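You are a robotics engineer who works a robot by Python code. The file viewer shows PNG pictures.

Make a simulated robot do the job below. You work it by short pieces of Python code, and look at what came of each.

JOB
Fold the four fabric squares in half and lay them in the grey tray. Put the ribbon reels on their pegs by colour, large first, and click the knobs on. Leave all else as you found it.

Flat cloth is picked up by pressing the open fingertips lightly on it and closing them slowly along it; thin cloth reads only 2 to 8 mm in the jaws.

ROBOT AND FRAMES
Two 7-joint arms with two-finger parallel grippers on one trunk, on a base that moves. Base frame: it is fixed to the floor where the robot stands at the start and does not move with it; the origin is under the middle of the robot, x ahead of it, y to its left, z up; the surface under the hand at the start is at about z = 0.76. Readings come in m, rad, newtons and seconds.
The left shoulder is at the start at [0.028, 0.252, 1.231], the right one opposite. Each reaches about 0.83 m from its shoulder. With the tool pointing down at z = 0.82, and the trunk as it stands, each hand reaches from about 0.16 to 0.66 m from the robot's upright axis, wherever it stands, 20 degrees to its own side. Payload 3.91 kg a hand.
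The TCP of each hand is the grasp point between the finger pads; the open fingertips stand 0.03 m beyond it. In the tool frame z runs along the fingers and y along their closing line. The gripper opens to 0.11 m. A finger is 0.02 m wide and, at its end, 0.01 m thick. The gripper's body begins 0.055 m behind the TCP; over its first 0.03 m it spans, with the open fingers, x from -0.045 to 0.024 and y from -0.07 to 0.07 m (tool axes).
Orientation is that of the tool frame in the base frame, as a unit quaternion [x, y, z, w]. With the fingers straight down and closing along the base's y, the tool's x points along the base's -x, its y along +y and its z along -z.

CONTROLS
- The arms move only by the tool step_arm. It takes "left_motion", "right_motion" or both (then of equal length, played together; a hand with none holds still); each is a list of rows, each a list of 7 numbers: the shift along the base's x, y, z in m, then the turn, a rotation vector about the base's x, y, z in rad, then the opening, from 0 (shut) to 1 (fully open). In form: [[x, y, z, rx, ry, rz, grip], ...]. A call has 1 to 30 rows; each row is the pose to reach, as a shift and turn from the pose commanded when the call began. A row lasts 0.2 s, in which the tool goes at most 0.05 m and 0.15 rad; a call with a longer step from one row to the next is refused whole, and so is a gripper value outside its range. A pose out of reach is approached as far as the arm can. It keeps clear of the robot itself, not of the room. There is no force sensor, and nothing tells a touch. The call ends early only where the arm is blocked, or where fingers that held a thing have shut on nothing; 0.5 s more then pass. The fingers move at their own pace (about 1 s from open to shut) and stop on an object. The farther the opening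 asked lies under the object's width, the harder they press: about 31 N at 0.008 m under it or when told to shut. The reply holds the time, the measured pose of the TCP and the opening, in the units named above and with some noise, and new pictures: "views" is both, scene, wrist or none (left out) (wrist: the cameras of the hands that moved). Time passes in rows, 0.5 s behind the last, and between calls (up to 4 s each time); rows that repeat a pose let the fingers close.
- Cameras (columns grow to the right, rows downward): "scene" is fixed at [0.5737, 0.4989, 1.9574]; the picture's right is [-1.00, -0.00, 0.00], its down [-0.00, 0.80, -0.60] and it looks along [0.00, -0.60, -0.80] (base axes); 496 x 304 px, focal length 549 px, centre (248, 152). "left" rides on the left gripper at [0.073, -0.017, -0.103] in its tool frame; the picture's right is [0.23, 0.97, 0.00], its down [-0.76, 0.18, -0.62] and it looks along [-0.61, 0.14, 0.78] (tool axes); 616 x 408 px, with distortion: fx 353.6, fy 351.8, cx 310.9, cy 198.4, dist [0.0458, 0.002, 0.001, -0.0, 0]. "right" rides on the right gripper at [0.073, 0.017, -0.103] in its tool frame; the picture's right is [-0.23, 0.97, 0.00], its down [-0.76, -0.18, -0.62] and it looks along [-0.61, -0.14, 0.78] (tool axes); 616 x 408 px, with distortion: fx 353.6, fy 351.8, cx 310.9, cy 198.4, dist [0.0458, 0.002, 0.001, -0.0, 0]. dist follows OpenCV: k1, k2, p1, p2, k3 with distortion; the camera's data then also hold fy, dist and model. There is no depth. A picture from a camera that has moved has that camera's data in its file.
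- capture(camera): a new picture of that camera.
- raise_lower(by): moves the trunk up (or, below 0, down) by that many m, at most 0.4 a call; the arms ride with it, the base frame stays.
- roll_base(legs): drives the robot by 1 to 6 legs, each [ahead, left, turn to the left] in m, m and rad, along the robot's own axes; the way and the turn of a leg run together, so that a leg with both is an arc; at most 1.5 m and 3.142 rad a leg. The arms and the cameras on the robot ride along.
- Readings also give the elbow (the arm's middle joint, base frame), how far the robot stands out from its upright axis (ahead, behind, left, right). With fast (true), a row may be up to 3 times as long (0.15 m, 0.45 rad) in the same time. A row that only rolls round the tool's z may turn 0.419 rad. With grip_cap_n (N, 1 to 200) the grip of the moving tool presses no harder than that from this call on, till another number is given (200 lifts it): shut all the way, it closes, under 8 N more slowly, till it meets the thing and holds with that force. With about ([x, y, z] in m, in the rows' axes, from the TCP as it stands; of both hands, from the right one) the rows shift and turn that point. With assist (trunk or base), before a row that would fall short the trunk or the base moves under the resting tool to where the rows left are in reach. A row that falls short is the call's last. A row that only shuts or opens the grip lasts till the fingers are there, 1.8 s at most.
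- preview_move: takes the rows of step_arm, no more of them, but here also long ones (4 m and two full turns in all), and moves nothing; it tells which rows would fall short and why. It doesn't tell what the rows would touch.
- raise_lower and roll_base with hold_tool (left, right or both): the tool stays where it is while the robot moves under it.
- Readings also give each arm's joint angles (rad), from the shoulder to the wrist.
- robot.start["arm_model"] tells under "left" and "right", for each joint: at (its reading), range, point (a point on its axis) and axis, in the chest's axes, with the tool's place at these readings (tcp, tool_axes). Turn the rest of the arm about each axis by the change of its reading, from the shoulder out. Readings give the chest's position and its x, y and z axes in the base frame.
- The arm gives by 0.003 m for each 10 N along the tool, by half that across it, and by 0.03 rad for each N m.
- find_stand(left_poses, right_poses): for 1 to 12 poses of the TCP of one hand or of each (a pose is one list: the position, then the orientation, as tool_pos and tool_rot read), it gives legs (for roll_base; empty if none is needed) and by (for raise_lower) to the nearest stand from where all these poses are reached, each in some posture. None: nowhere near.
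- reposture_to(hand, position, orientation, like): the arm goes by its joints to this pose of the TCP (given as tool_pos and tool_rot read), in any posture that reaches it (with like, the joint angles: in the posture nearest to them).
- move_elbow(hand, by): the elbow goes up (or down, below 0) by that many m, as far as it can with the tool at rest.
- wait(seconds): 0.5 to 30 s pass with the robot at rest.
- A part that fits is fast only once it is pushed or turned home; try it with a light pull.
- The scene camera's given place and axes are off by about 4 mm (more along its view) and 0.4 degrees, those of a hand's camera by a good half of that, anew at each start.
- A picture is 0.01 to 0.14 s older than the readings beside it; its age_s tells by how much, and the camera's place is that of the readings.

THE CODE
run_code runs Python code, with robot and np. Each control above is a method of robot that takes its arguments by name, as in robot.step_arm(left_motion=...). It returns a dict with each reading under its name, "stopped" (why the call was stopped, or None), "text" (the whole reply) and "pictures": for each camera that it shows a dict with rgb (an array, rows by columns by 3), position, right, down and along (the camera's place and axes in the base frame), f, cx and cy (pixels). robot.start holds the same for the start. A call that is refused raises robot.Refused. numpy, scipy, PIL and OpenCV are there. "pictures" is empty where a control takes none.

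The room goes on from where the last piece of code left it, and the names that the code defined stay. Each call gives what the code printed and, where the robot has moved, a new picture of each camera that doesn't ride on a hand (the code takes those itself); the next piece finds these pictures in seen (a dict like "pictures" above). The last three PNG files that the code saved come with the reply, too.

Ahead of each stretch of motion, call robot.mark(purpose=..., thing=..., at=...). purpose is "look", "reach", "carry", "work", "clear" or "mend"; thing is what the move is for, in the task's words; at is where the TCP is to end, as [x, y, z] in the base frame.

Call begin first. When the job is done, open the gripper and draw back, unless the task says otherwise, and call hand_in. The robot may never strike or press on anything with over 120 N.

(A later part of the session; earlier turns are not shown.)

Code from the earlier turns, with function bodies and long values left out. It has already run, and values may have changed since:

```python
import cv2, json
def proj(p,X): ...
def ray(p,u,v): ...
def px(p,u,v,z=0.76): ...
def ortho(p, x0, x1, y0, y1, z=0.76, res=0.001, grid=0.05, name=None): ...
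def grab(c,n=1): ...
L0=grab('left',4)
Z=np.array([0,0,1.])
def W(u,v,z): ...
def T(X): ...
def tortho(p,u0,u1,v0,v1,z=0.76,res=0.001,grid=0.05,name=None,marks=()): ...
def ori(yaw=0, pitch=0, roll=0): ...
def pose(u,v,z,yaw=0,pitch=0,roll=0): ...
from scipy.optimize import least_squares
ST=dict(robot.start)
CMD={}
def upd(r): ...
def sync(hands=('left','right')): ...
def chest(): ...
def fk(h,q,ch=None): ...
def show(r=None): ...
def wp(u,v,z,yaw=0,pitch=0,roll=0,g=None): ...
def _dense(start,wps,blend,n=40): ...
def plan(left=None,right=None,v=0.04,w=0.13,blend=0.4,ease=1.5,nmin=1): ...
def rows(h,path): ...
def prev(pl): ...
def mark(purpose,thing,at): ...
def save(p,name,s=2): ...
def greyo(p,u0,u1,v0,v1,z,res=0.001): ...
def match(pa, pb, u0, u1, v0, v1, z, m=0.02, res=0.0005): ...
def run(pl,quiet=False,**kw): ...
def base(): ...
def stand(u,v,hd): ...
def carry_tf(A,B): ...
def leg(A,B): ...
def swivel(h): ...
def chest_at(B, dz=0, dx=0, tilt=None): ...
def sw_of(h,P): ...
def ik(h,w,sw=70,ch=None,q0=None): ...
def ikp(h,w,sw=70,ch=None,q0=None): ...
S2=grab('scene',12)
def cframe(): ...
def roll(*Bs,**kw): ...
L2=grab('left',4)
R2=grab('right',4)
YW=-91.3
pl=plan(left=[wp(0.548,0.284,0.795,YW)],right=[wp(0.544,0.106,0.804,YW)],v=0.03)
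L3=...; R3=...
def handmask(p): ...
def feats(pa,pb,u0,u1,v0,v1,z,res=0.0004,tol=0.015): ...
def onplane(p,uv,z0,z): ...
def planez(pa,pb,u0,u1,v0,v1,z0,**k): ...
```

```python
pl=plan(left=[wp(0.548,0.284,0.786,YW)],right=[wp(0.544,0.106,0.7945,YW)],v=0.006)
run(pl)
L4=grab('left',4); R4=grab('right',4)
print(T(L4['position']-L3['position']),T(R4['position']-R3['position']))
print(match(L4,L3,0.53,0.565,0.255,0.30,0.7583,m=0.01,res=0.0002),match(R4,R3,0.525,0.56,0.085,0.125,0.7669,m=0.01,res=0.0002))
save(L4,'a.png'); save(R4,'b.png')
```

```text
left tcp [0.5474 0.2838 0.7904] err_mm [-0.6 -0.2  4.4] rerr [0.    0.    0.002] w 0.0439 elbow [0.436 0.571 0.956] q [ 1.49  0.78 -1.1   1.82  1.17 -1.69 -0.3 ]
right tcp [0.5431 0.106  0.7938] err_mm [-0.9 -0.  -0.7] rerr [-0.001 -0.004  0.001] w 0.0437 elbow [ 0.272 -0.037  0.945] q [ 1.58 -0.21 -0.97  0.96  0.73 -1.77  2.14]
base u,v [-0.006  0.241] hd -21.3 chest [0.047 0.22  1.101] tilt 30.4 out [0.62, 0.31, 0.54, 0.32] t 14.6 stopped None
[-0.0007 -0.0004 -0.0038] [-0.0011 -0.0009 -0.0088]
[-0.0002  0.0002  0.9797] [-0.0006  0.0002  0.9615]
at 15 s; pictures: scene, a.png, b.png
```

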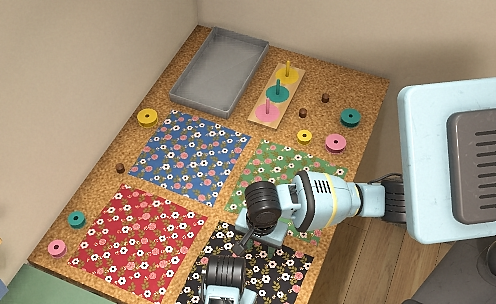

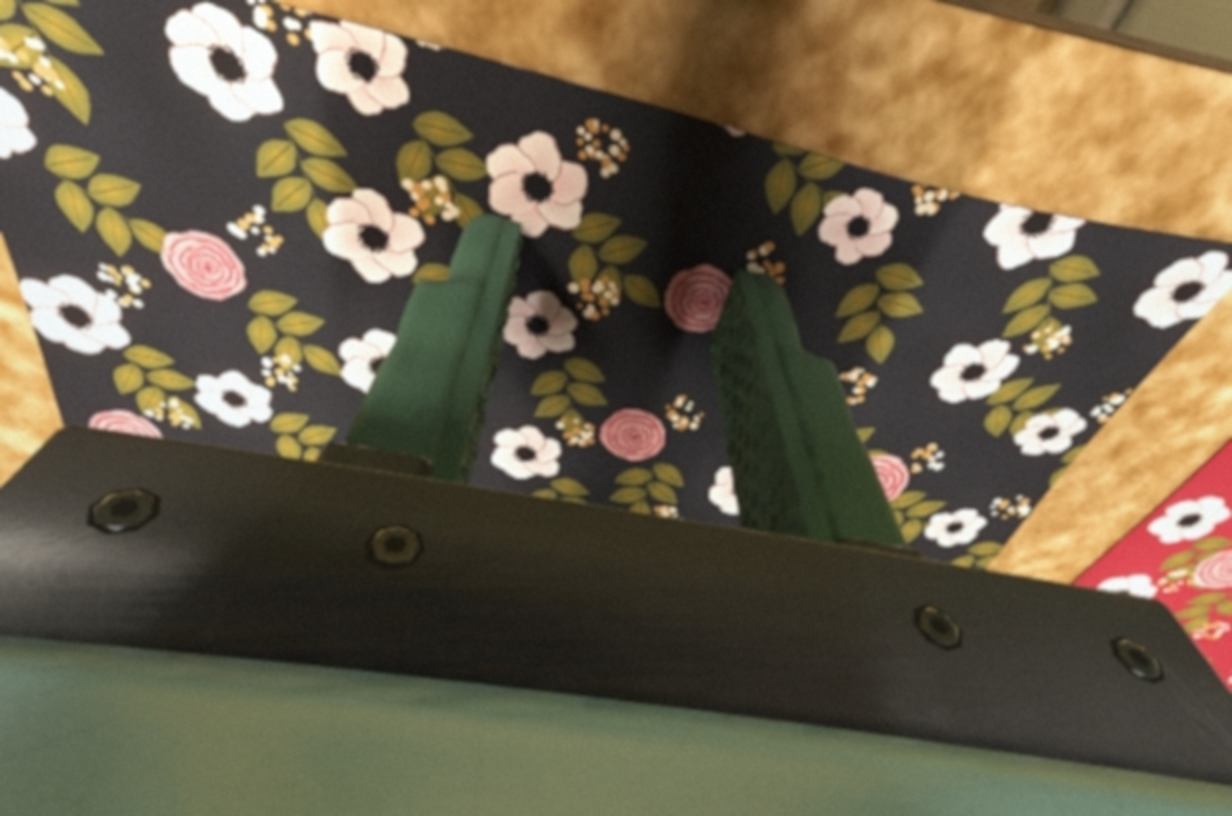

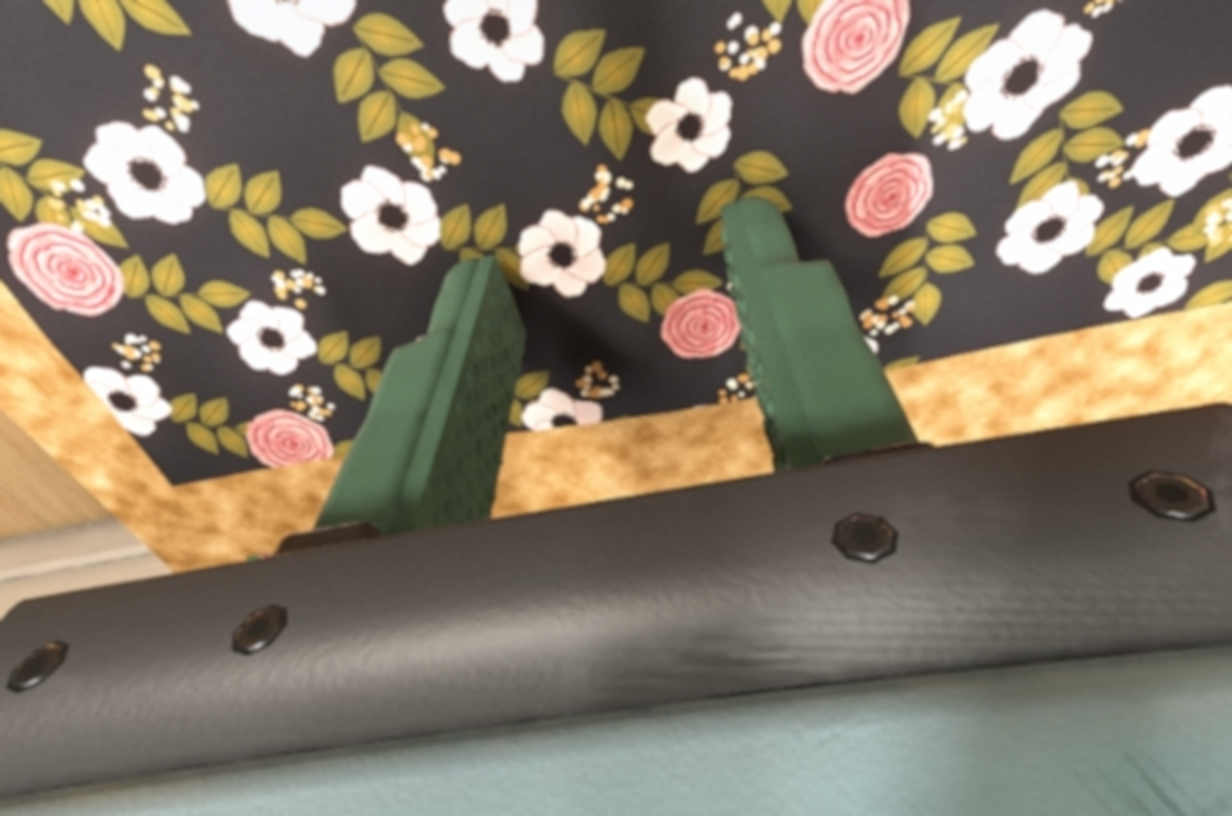

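```python
pl=plan(left=[wp(0.548,0.284,0.7882,YW)],right=[wp(0.544,0.106,0.790,YW)],v=0.006)
run(pl)
```

```text
left tcp [0.5473 0.2838 0.7905] err_mm [-0.7 -0.2  2.3] rerr [ 0.001 -0.003  0.002] w 0.0439 elbow [0.436 0.571 0.956] q [ 1.49  0.78 -1.1   1.82  1.17 -1.69 -0.3 ]
right tcp [0.5438 0.1059 0.7934] err_mm [-0.2 -0.1  3.4] rerr [-0.001  0.003  0.002] w 0.0439 elbow [ 0.273 -0.035  0.947] q [ 1.58 -0.22 -0.96  0.95  0.73 -1.76  2.13]
base u,v [-0.006  0.241] hd -21.3 chest [0.046 0.22  1.101] tilt 30.4 out [0.62, 0.31, 0.54, 0.32] t 15.4 stopped None
at 15 s; pictures: scene
```

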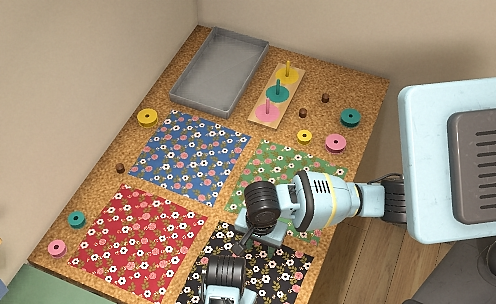

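```python
def close_rows(dz={},n=9):
    pl={}
    for h in('left','right'):
        p,R,g=CMD[h]; pl[h]=[[p+Z*dz.get(h,0),R,float(x)] for x in list(np.linspace(g,0,n+1)[1:])+[0]]
    return pl
mark('work','black fabric square',CMD['left'][0])
run(close_rows({'right':0.001}))
L5=grab('left',2); R5=grab('right',2); save(L5,'a.png'); save(R5,'b.png')
```

```text
left tcp [0.5475 0.2837 0.7905] err_mm [-0.5 -0.3  2.3] rerr [-0.007 -0.007 -0.002] w 0.0022 elbow [0.436 0.572 0.956] q [ 1.49  0.79 -1.1   1.83  1.17 -1.68 -0.3 ]
right tcp [0.5445 0.1061 0.7936] err_mm [0.5 0.1 2.6] rerr [ 0.003  0.001 -0.002] w 0.0022 elbow [ 0.273 -0.035  0.946] q [ 1.58 -0.22 -0.96  0.95  0.73 -1.76  2.14]
base u,v [-0.006  0.241] hd -21.3 chest [0.047 0.22  1.101] tilt 30.4 out [0.62, 0.31, 0.54, 0.32] t 18.1 stopped None
at 18 s; pictures: scene, a.png, b.png
```

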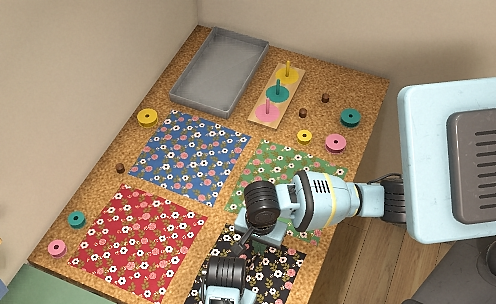

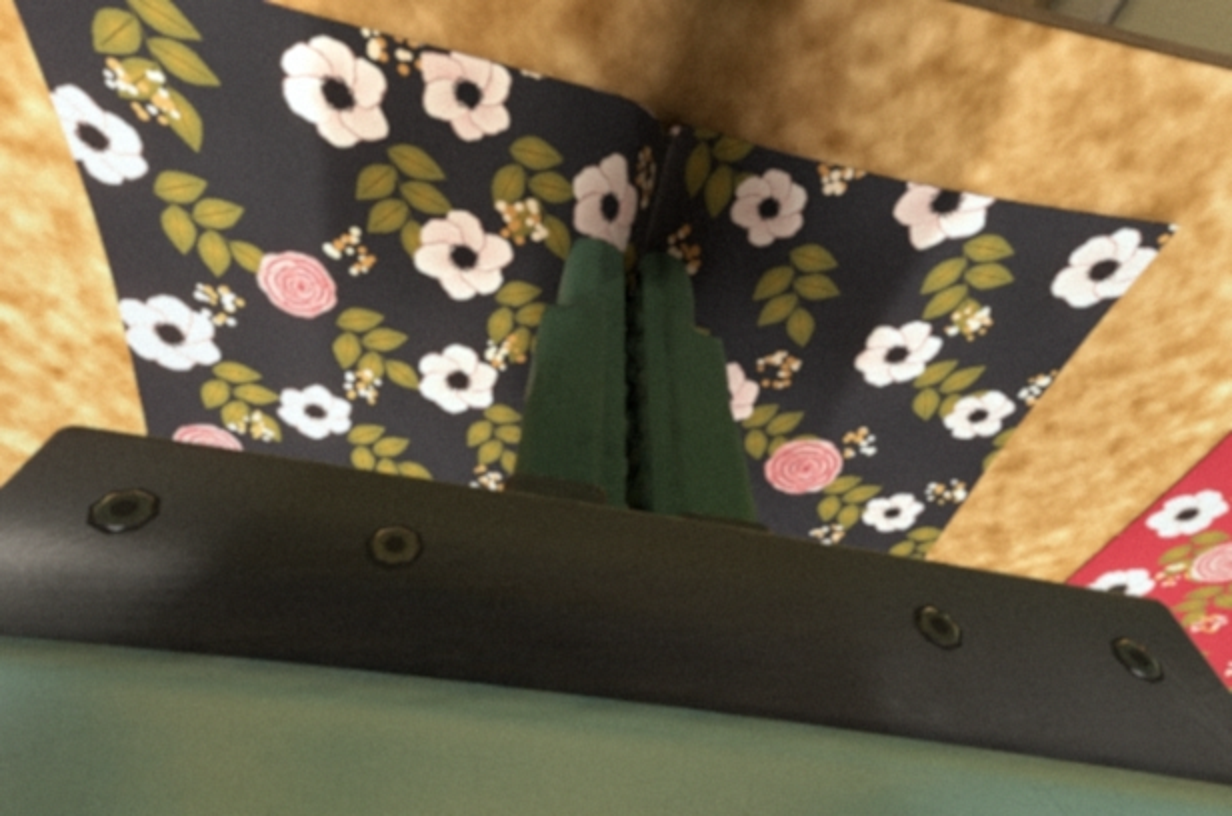

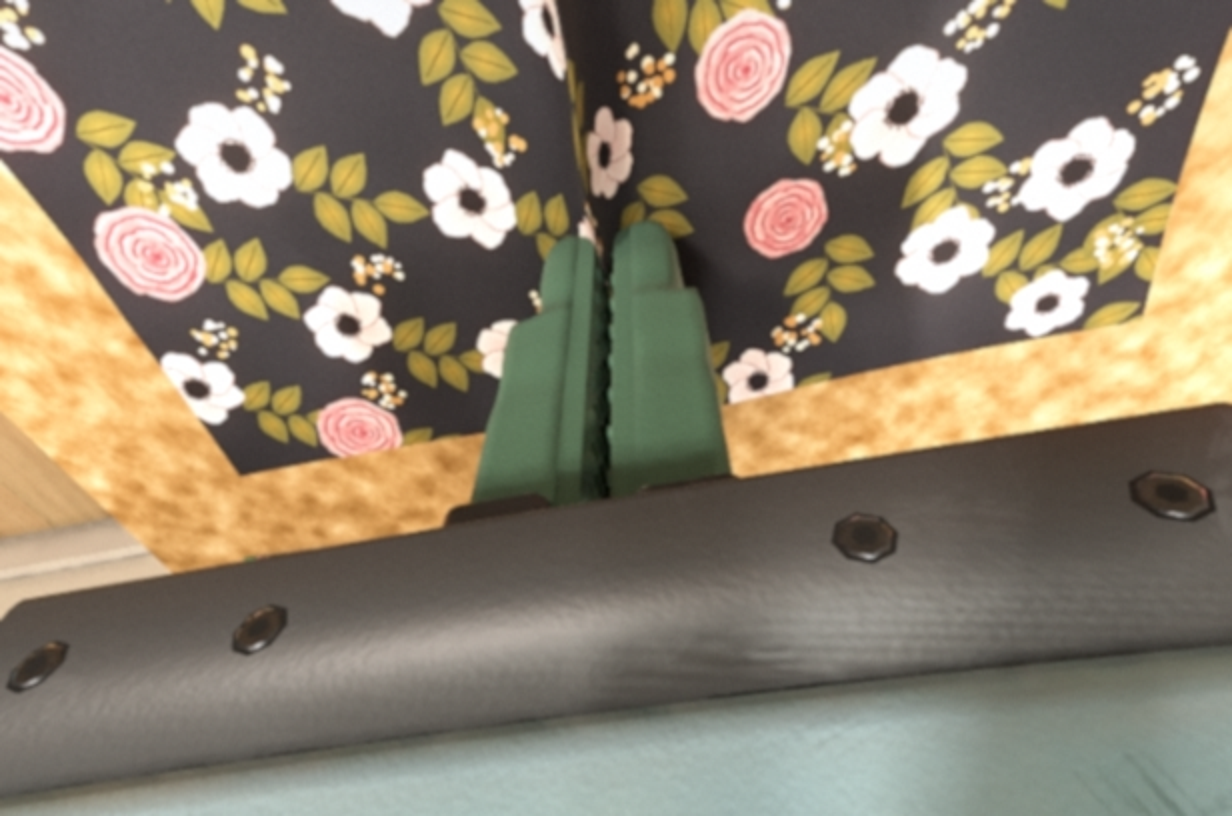

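```python
pl=plan(left=[wp(0.548,0.284,0.962,YW)],right=[wp(0.544,0.106,0.966,YW)],v=0.022,ease=2)
if prev(pl):
    mark('work','black fabric square',W(0.548,0.284,0.962))
    run(pl)
    print([sw_of(h,fk(h,ST[h+'_joint angles'])[2]) for h in CMD])
    L5=grab('left',1); R5=grab('right',1); save(L5,'a.png'); save(R5,'b.png'); save(grab('scene',4),'c.png',3)
```

```text
preview 10 rows: every row is in reach
left tcp [0.5473 0.2838 0.9611] err_mm [-0.7 -0.2 -0.9] rerr [-0.005 -0.004  0.001] w 0.0022 elbow [0.465 0.574 1.079] q [ 2.03  0.84 -1.28  1.87  1.59 -1.8  -0.2 ]
right tcp [0.5439 0.1054 0.9645] err_mm [-0.1 -0.6 -1.5] rerr [ 0.001  0.002 -0.002] w 0.0022 elbow [ 0.302 -0.072  1.085] q [ 2.06 -0.13 -1.25  1.    1.36 -1.82  2.33]
base u,v [-0.006  0.241] hd -21.3 chest [0.047 0.22  1.1  ] tilt 30.5 out [0.62, 0.3, 0.55, 0.31] t 21.1 stopped None
[np.float64(79.36579540108771), np.float64(72.26565251504366)]
at 21 s; pictures: scene, a.png, b.png, c.png
```

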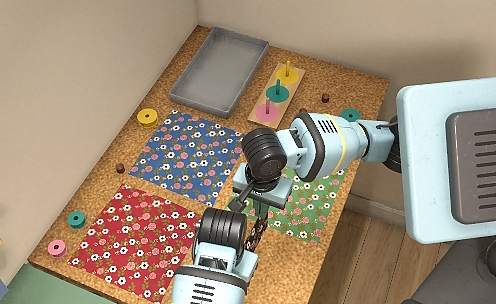

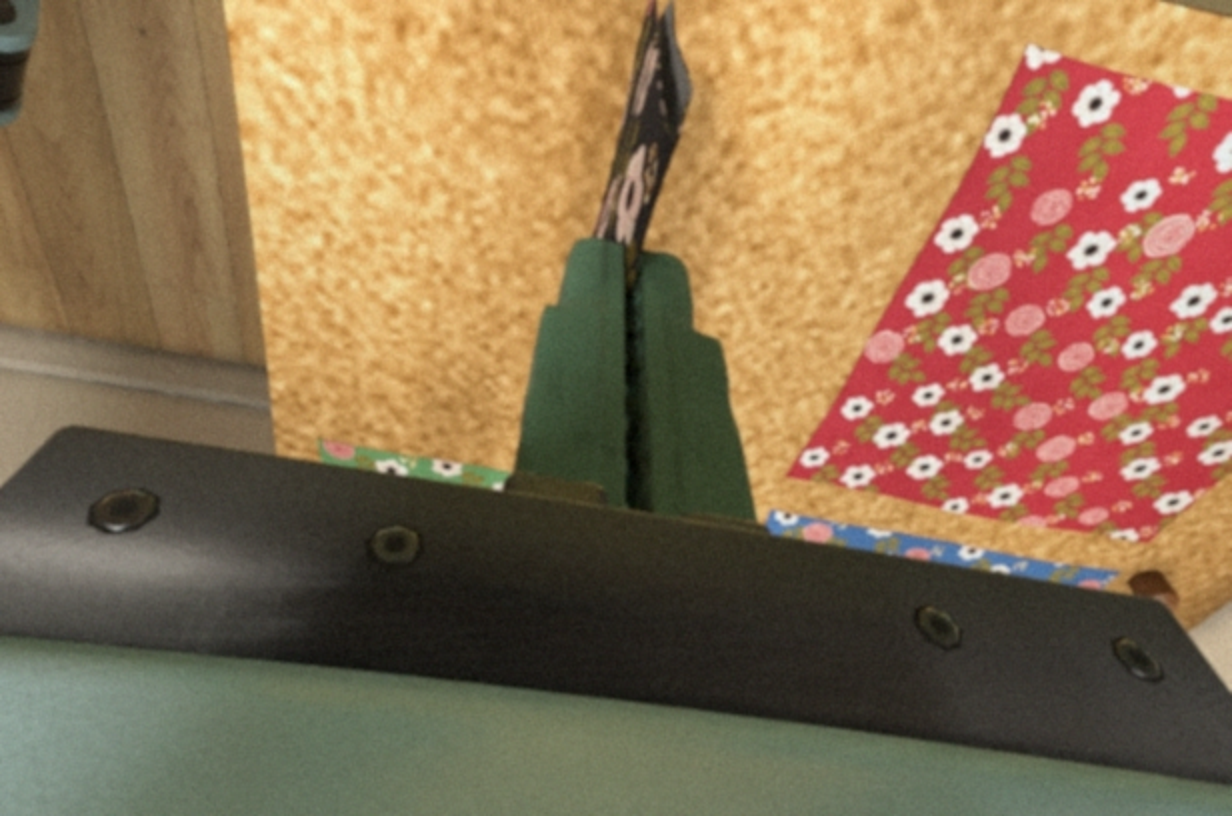

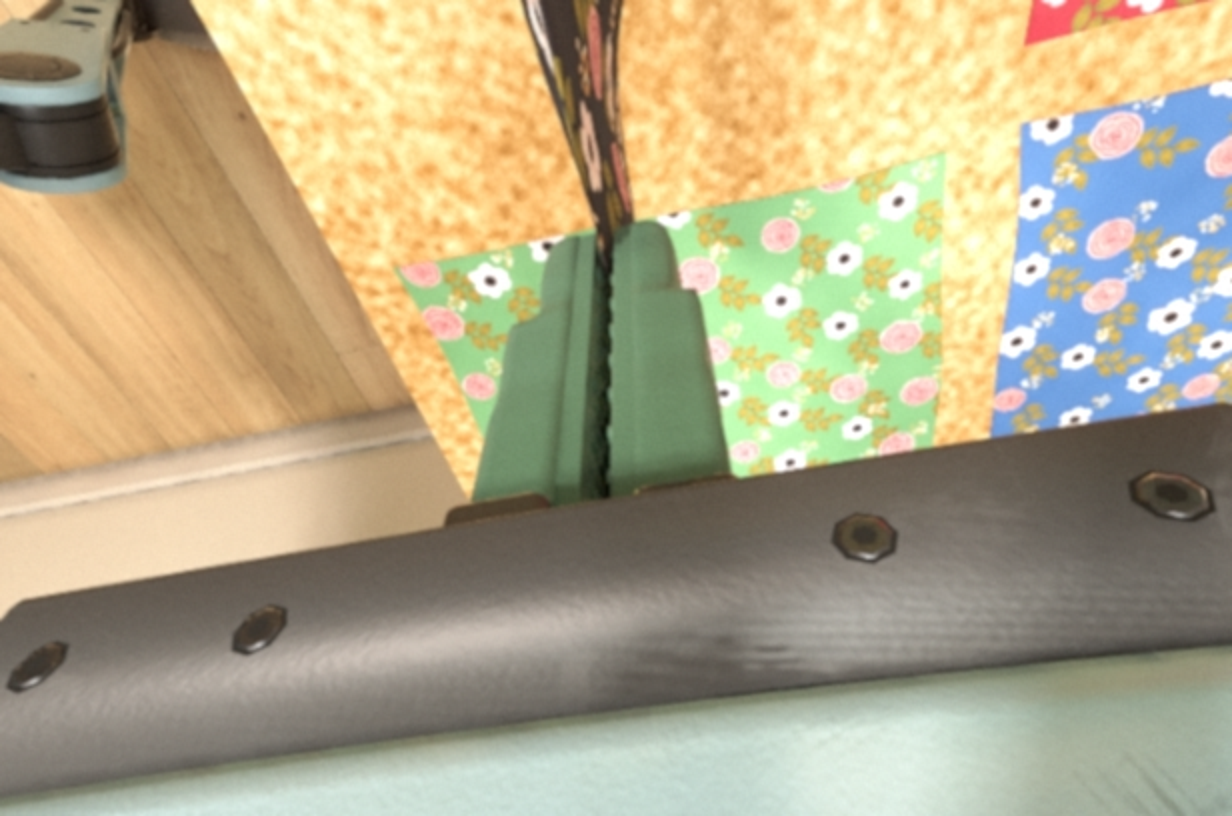

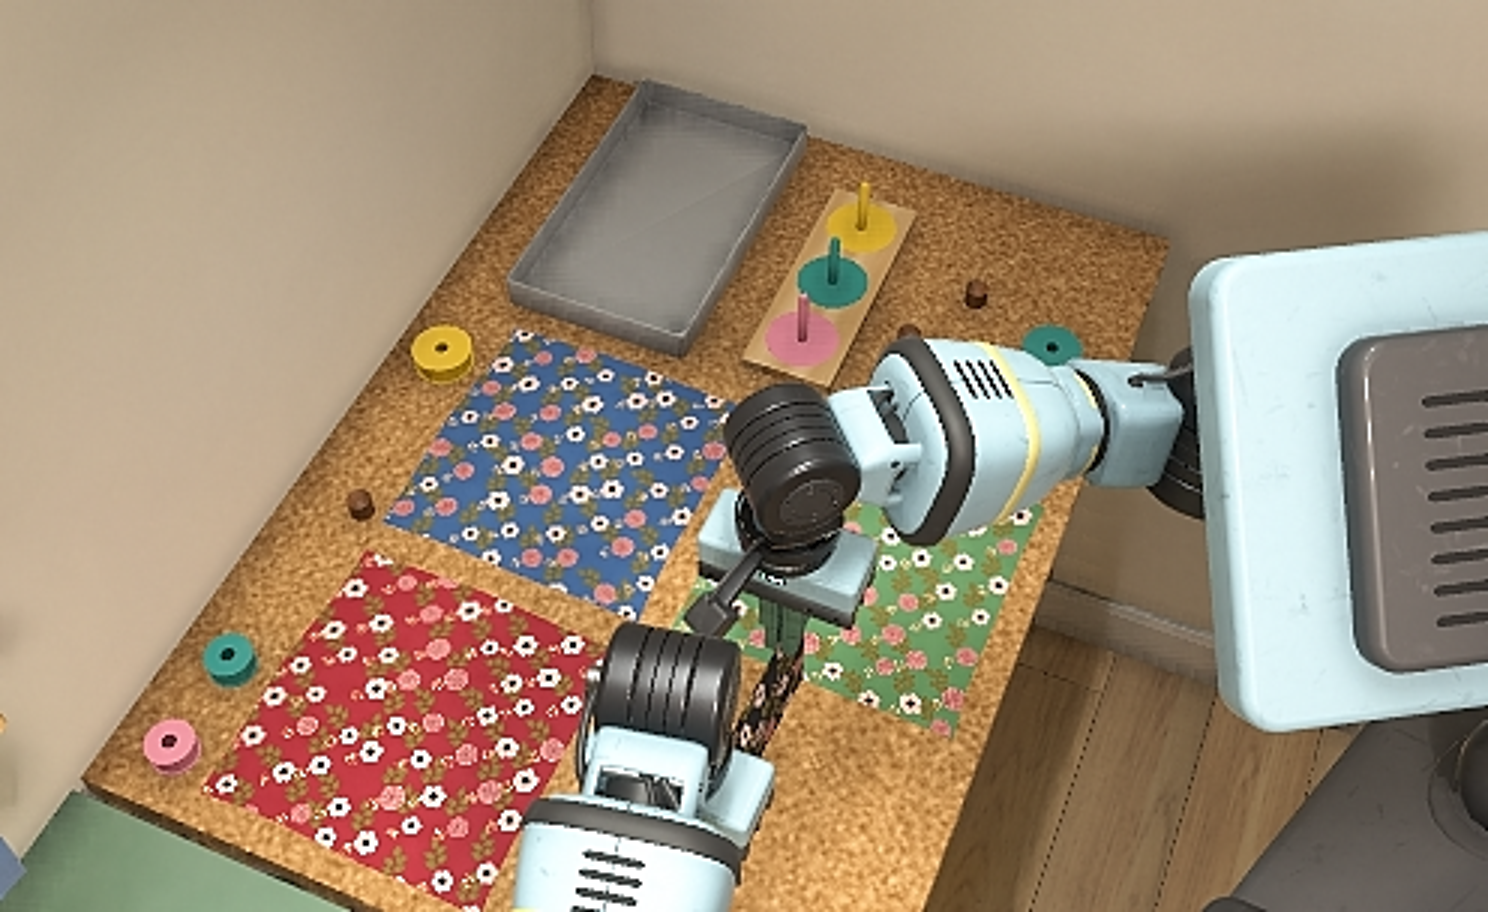

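```python
def tri(obs):
    A=np.zeros((3,3)); b=np.zeros(3)
    for p,u,v in obs:
        d=ray(p,u,v); M=np.eye(3)-np.outer(d,d); A+=M; b+=M@p['position']
    X=np.linalg.solve(A,b); return X,[np.round(proj(p,X)-[u,v],1) for p,u,v in obs]
X,e=tri([(R5,60/2,68/2),(L5,0,50/2)]); print(T(X),e)
for z in[0.3,0.4,0.5,0.6]: print(z,T(px(R5,125/2,90/2,z)),T(px(R2,62/2,100/2,z)),T(px(L5,38/2,30/2,z)))
def tipwp(u,v,z,yaw=0,pitch=0,roll=0,g=None):
    R=ori(yaw,pitch,roll); return [W(u,v,z)-0.03*R.apply([0,0,1]),R,g]
for B in[(0.26,-0.03,-22),(0.26,0.0,-22),(0.28,0.0,-25)]:
    ch=chest_at(stand(*B)); print(B,T(ch[0]))
    for (u,z,pi) in[(0.94,0.88,35),(0.84,0.775,18)]:
        ikp('left',tipwp(u,-0.302,z,-91,pi,-8),70,ch); ikp('right',tipwp(u,-0.48,z,-91,pi,-8),70,ch);ikp('right',tipwp(u,-0.48,z,-91,pi,-8),40,ch)
```

```text
[0.1418 0.1425 0.5171] [array([0.1, 0. ]), array([-0.,  0.])]
0.3 [0.022  0.0969 0.3   ] [0.0266 0.1095 0.3   ] [0.0262 0.0839 0.3   ]
0.4 [0.0925 0.1075 0.4   ] [0.1055 0.12   0.4   ] [0.0924 0.1199 0.4   ]
0.5 [0.1629 0.1181 0.5   ] [0.1844 0.1305 0.5   ] [0.1586 0.1558 0.5   ]
0.6 [0.2334 0.1287 0.6   ] [0.2633 0.1409 0.6   ] [0.2249 0.1917 0.6   ]
(0.26, -0.03, -22) [ 0.3131 -0.0515  1.0999]
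left q [ 1.9  -0.03 -1.28  0.96  0.68 -1.4  -0.25] res 0.000 sw 70 d 0.596 elbow [0.712 0.017 1.032] wrist [ 0.814 -0.273  1.058]
right q [ 1.9   0.29 -1.21  0.9   0.98 -1.1   1.81] res 0.000 sw 70 d 0.602 elbow [ 0.508 -0.476  1.035] wrist [ 0.814 -0.451  1.058]
right q [ 1.72  0.17 -0.7   0.9   0.58 -1.27  1.63] res 0.000 sw 40 d 0.602 elbow [ 0.514 -0.444  0.987] wrist [ 0.814 -0.451  1.058]
left q [ 1.77 -0.   -1.36  1.1   0.88 -1.42 -0.13] res 0.000 sw 70 d 0.577 elbow [0.706 0.03  0.986] wrist [ 0.772 -0.272  0.982]
right q [ 1.73  0.42 -1.21  1.14  0.95 -1.34  1.88] res 0.000 sw 70 d 0.571 elbow [ 0.469 -0.505  0.984] wrist [ 0.772 -0.45   0.982]
right q [ 1.49  0.26 -0.68  1.14  0.55 -1.54  1.67] res 0.000 sw 40 d 0.571 elbow [ 0.47  -0.46   0.922] wrist [ 0.772 -0.45   0.982]
(0.26, 0.0, -22) [ 0.3131 -0.0215  1.0999]
left q [ 1.93 -0.16 -1.29  0.74  0.69 -1.33 -0.3 ] res 0.000 sw 70 d 0.619 elbow [0.69  0.009 1.044] wrist [ 0.814 -0.273  1.058]
right q [ 1.91  0.3  -1.21  0.82  1.02 -1.07  1.72] res 0.000 sw 70 d 0.611 elbow [ 0.506 -0.449  1.039] wrist [ 0.814 -0.451  1.058]
right q [ 1.75  0.19 -0.68  0.82  0.61 -1.23  1.56] res 0.000 sw 40 d 0.611 elbow [ 0.513 -0.421  0.997] wrist [ 0.814 -0.451  1.058]
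left q [ 1.79 -0.12 -1.37  0.91  0.89 -1.37 -0.17] res 0.000 sw 70 d 0.601 elbow [0.688 0.025 0.995] wrist [ 0.772 -0.272  0.982]
right q [ 1.73  0.44 -1.19  1.08  0.98 -1.31  1.8 ] res 0.000 sw 70 d 0.580 elbow [ 0.465 -0.48   0.987] wrist [ 0.772 -0.45   0.982]
right q [ 1.51  0.28 -0.66  1.08  0.56 -1.51  1.6 ] res 0.000 sw 40 d 0.580 elbow [ 0.468 -0.438  0.929] wrist [ 0.772 -0.45   0.982]
(0.28, 0.0, -25) [ 0.3319 -0.0242  1.0999]
left q [ 1.9  -0.03 -1.29  0.98  0.66 -1.44 -0.19] res 0.000 sw 70 d 0.593 elbow [0.734 0.024 1.031] wrist [ 0.814 -0.273  1.058]
right q [ 1.91  0.28 -1.21  0.87  1.02 -1.08  1.74] res 0.000 sw 70 d 0.605 elbow [ 0.506 -0.456  1.036] wrist [ 0.814 -0.451  1.058]
right q [ 1.73  0.16 -0.7   0.87  0.61 -1.25  1.57] res 0.000 sw 40 d 0.605 elbow [ 0.514 -0.424  0.991] wrist [ 0.814 -0.451  1.058]
left q [ 1.77 -0.01 -1.37  1.1   0.87 -1.44 -0.06] res 0.000 sw 70 d 0.577 elbow [0.726 0.033 0.986] wrist [ 0.772 -0.272  0.982]
right q [ 1.73  0.41 -1.21  1.12  0.97 -1.32  1.81] res 0.000 sw 70 d 0.575 elbow [ 0.466 -0.484  0.985] wrist [ 0.772 -0.45   0.982]
right q [ 1.5   0.26 -0.68  1.12  0.56 -1.52  1.6 ] res 0.000 sw 40 d 0.575 elbow [ 0.469 -0.44   0.925] wrist [ 0.772 -0.45   0.982]
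at 21 s; pictures: none, as the robot has not moved
```

```python
BT=stand(0.275,0.005,-23)
mark('carry','black fabric square',W(0.83,-0.30,0.80))
r=roll(BT)
L6=grab('left',1); R6=grab('right',3); save(L6,'a.png'); save(R6,'b.png')
tortho(R6,0.6,1.08,-0.62,-0.05,z=0.767,res=0.0005,grid=0.02,name='c.png')
```

```text
legs [[ 0.349 -0.112 -0.029]] dt 3.0 None {}
left tcp [0.8264 0.0358 0.9603] err_mm [-0.5  0.2 -1.7] rerr [-0.006 -0.001  0.001] w 0.0022 elbow [0.752 0.329 1.079] q [ 2.02  0.84 -1.28  1.87  1.59 -1.8  -0.2 ]
right tcp [ 0.8169 -0.1424  0.9645] err_mm [-0.5 -0.2 -1.5] rerr [ 0.001  0.002 -0.001] w 0.0022 elbow [ 0.57  -0.313  1.085] q [ 2.06 -0.13 -1.25  1.    1.36 -1.82  2.33]
base u,v [0.272 0.012] hd -23.1 chest [ 0.324 -0.013  1.1  ] tilt 30.5 out [0.62, 0.3, 0.55, 0.31] t 24.1 stopped None
at 25 s; pictures: scene, a.png, b.png, c.png
```

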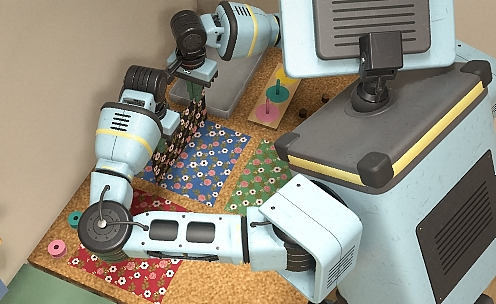

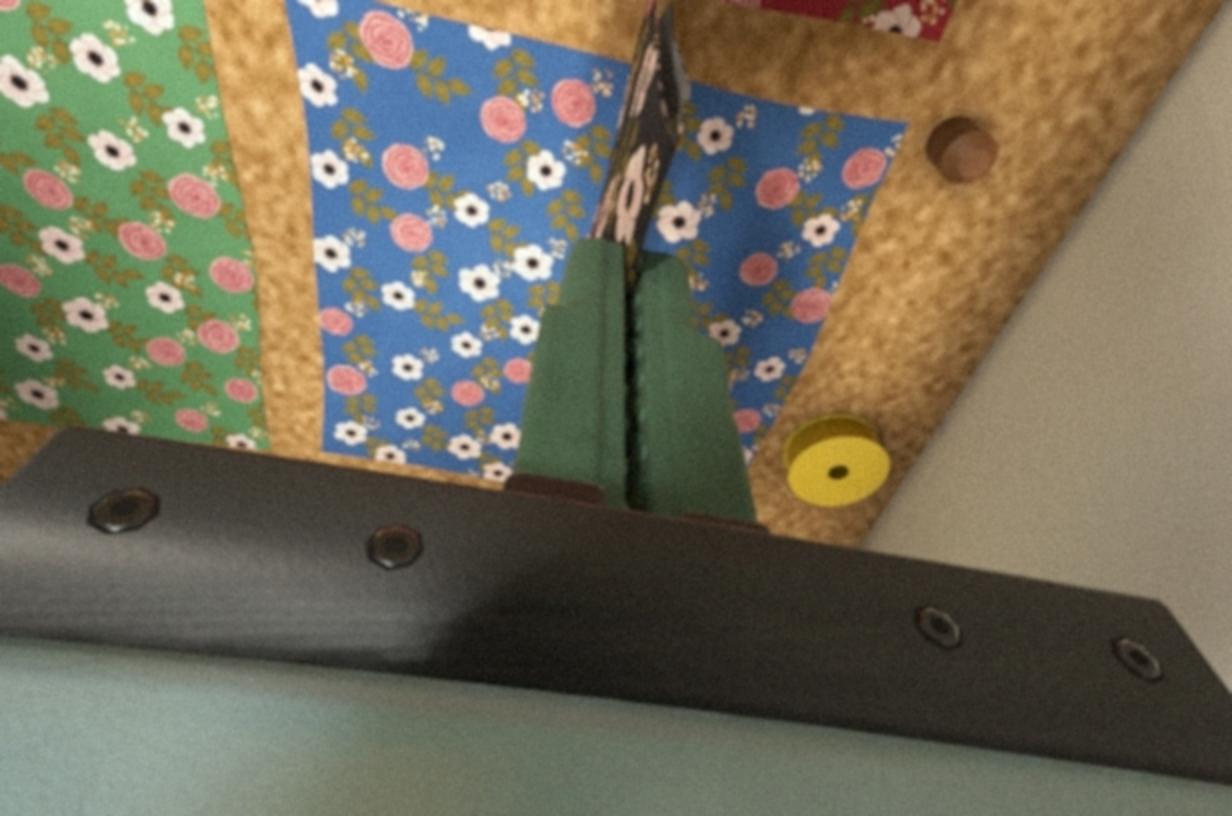

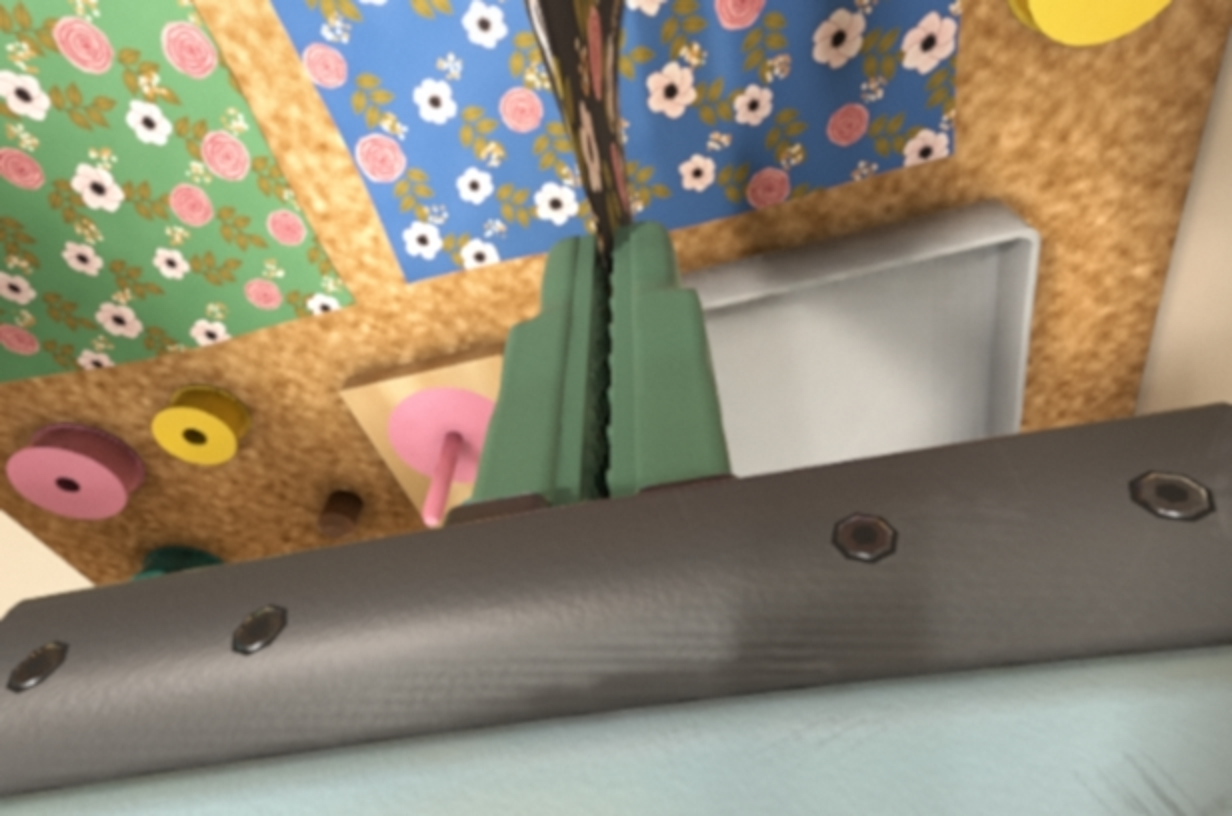

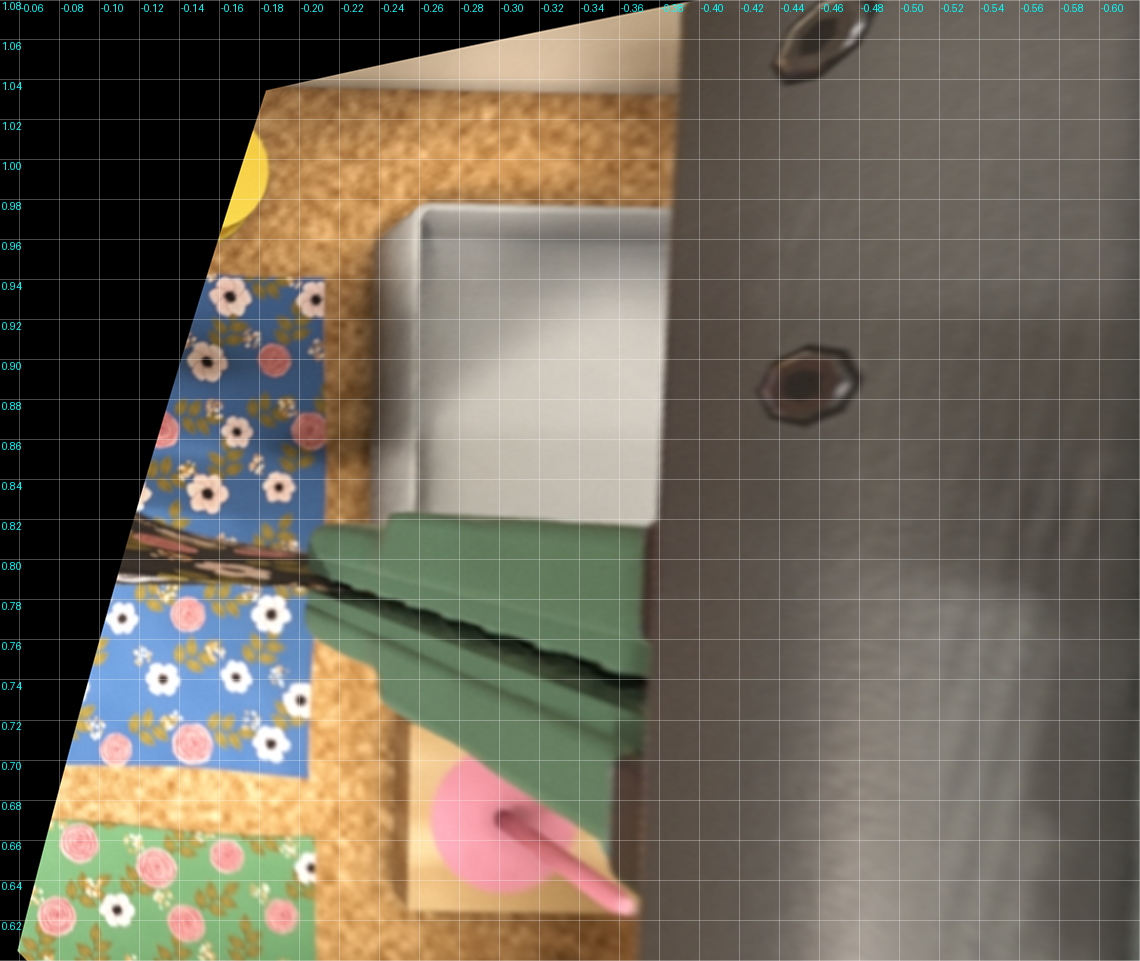

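```python
DZR=0.003
def both(u,z,pitch,roll=-8,vl=-0.300,g=None,yaw=-90.6,du=-0.002):
    return tipwp(u,vl,z,yaw,pitch,roll,g),tipwp(u+du,vl-0.178,z+DZR,yaw,pitch,roll,g)
def plan2(ws,**k): return plan(left=[w[0] for w in ws],right=[w[1] for w in ws],**k)
pl=plan2([both(0.90,0.93,22,-5,vl=-0.22),both(0.93,0.905,32)],v=0.035,ease=2.5)
if prev(pl):
    mark('carry','black fabric square',pl['left'][-1][0])
    run(pl)
    print([sw_of(h,fk(h,ST[h+'_joint angles'])[2]) for h in CMD])
    L7=grab('left',1); R7=grab('right',3); save(L7,'a.png'); save(R7,'b.png')
    tortho(R7,0.6,1.08,-0.66,-0.2,z=0.767,res=0.0005,grid=0.02,name='c.png')
```

```text
preview 13 rows: every row is in reach
left tcp [ 0.9134 -0.2962  0.9283] err_mm [-0.8 -0.2 -1.9] rerr [-0.006 -0.005 -0.001] w 0.0022 elbow [0.714 0.022 1.08 ] q [ 2.06 -0.11 -1.5   0.83  0.96 -1.34 -0.18]
right tcp [ 0.9118 -0.4741  0.9318] err_mm [-0.4 -0.  -1.4] rerr [0.003 0.003 0.002] w 0.0022 elbow [ 0.505 -0.455  1.057] q [ 1.97  0.34 -1.25  0.89  1.09 -1.17  1.72]
base u,v [0.273 0.012] hd -23.1 chest [ 0.324 -0.013  1.1  ] tilt 30.5 out [0.8, 0.3, 0.31, 0.41] t 28.5 stopped None
[np.float64(84.92863427715045), np.float64(72.4930512069616)]
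at 29 s; pictures: scene, a.png, b.png, c.png
```

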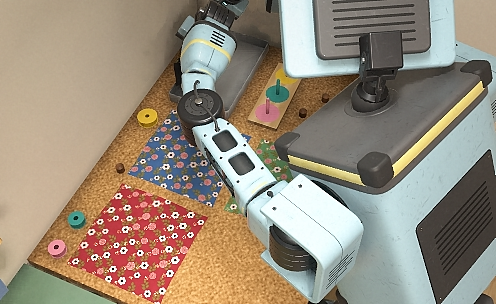

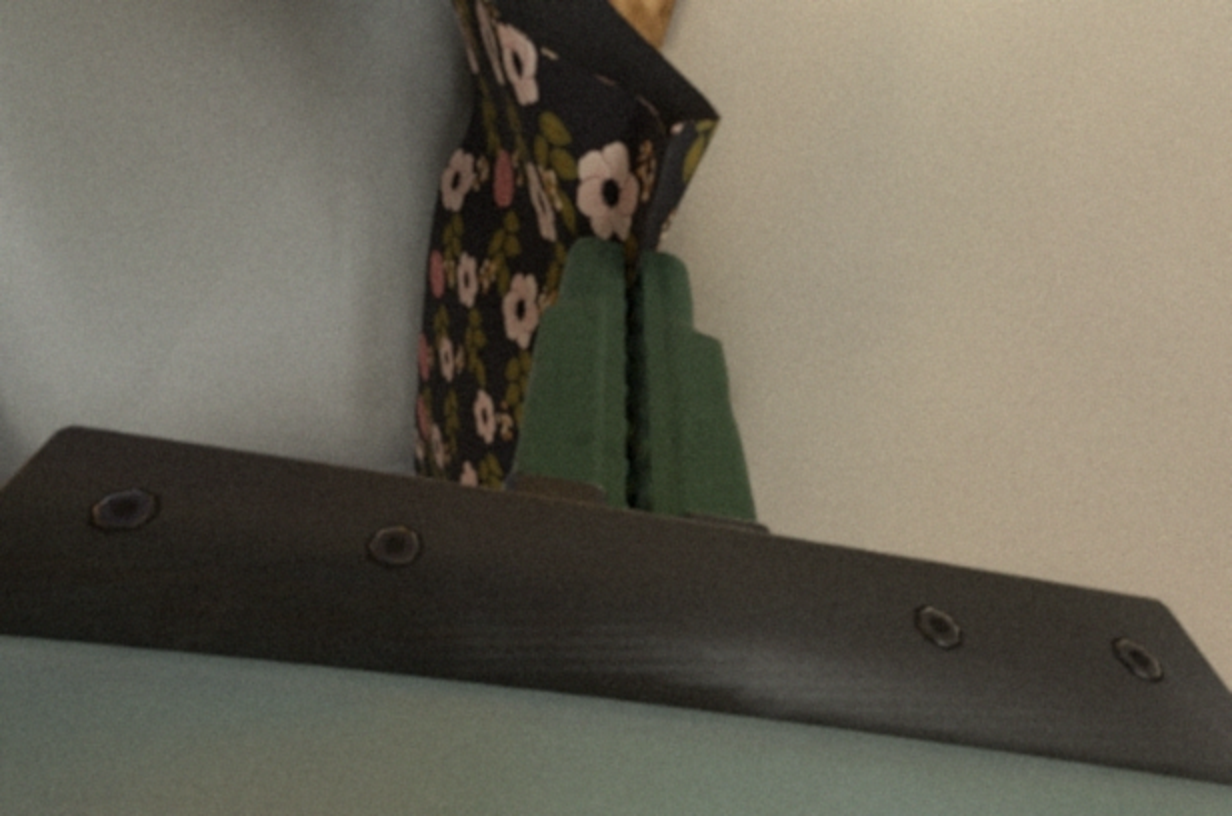

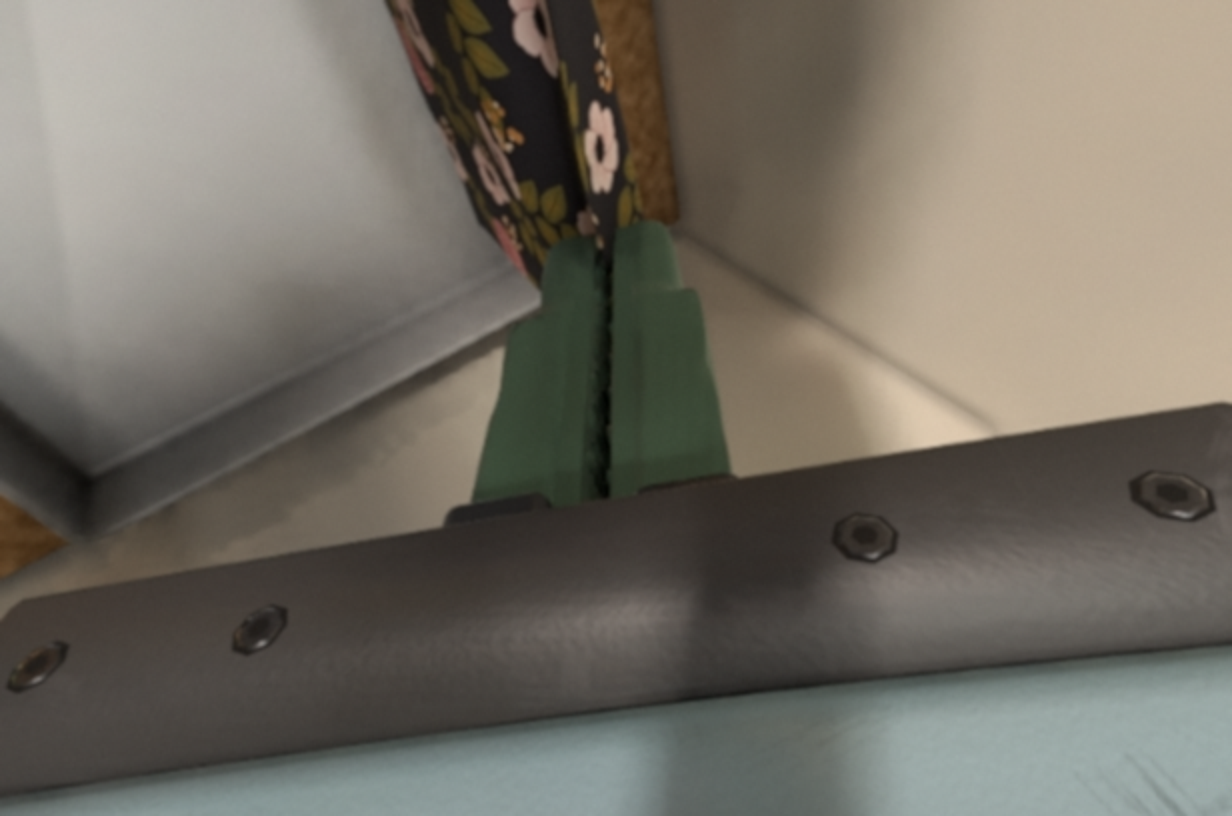

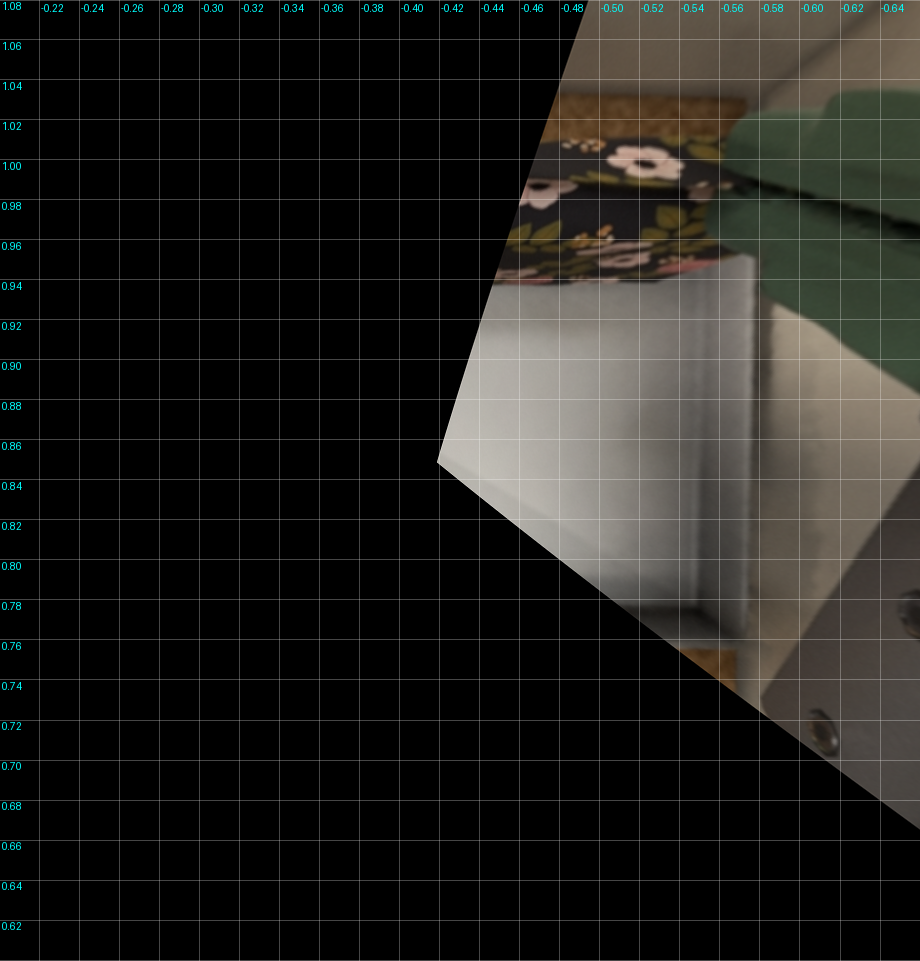

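```python
pl=plan2([both(0.932,0.872,31,-9),both(0.875,0.828,24,-11),both(0.828,0.778,18,-12)],v=0.016,blend=[0.45,0.5,0],ease=2)
ikp('right',pl['right'][-1],72)
if prev(pl):
    mark('carry','black fabric square',pl['left'][-1][0])
    run(pl)
    print([sw_of(h,fk(h,ST[h+'_joint angles'])[2]) for h in CMD])
    L8=grab('left',2); R8=grab('right',2); save(L8,'a.png'); save(R8,'b.png')
    tortho(R8,0.72,1.05,-0.62,-0.35,z=0.769,res=0.0004,grid=0.02,name='c.png')
```

```text
right q [ 1.73  0.49 -1.23  1.23  0.92 -1.36  1.88] res 0.000 sw 72 d 0.558 elbow [ 0.455 -0.487  0.987] wrist [ 0.759 -0.433  0.985]
preview 13 rows: every row is in reach
left tcp [ 0.8177 -0.2941  0.8047] err_mm [-1.1 -0.2 -1.2] rerr [-0.004 -0.003 -0.003] w 0.0022 elbow [0.72  0.05  1.005] q [ 1.84 -0.02 -1.51  1.11  0.99 -1.3   0.  ]
right tcp [ 0.8161 -0.4719  0.8076] err_mm [-0.7 -0.1 -1.3] rerr [ 0.     0.002 -0.006] w 0.0022 elbow [ 0.456 -0.493  1.003] q [ 1.79  0.51 -1.36  1.23  1.   -1.3   1.92]
base u,v [0.273 0.012] hd -23.1 chest [ 0.324 -0.013  1.1  ] tilt 30.5 out [0.72, 0.3, 0.31, 0.46] t 32.2 stopped None
[np.float64(78.79392354223313), np.float64(78.68558675933693)]
at 32 s; pictures: scene, a.png, b.png, c.png
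```

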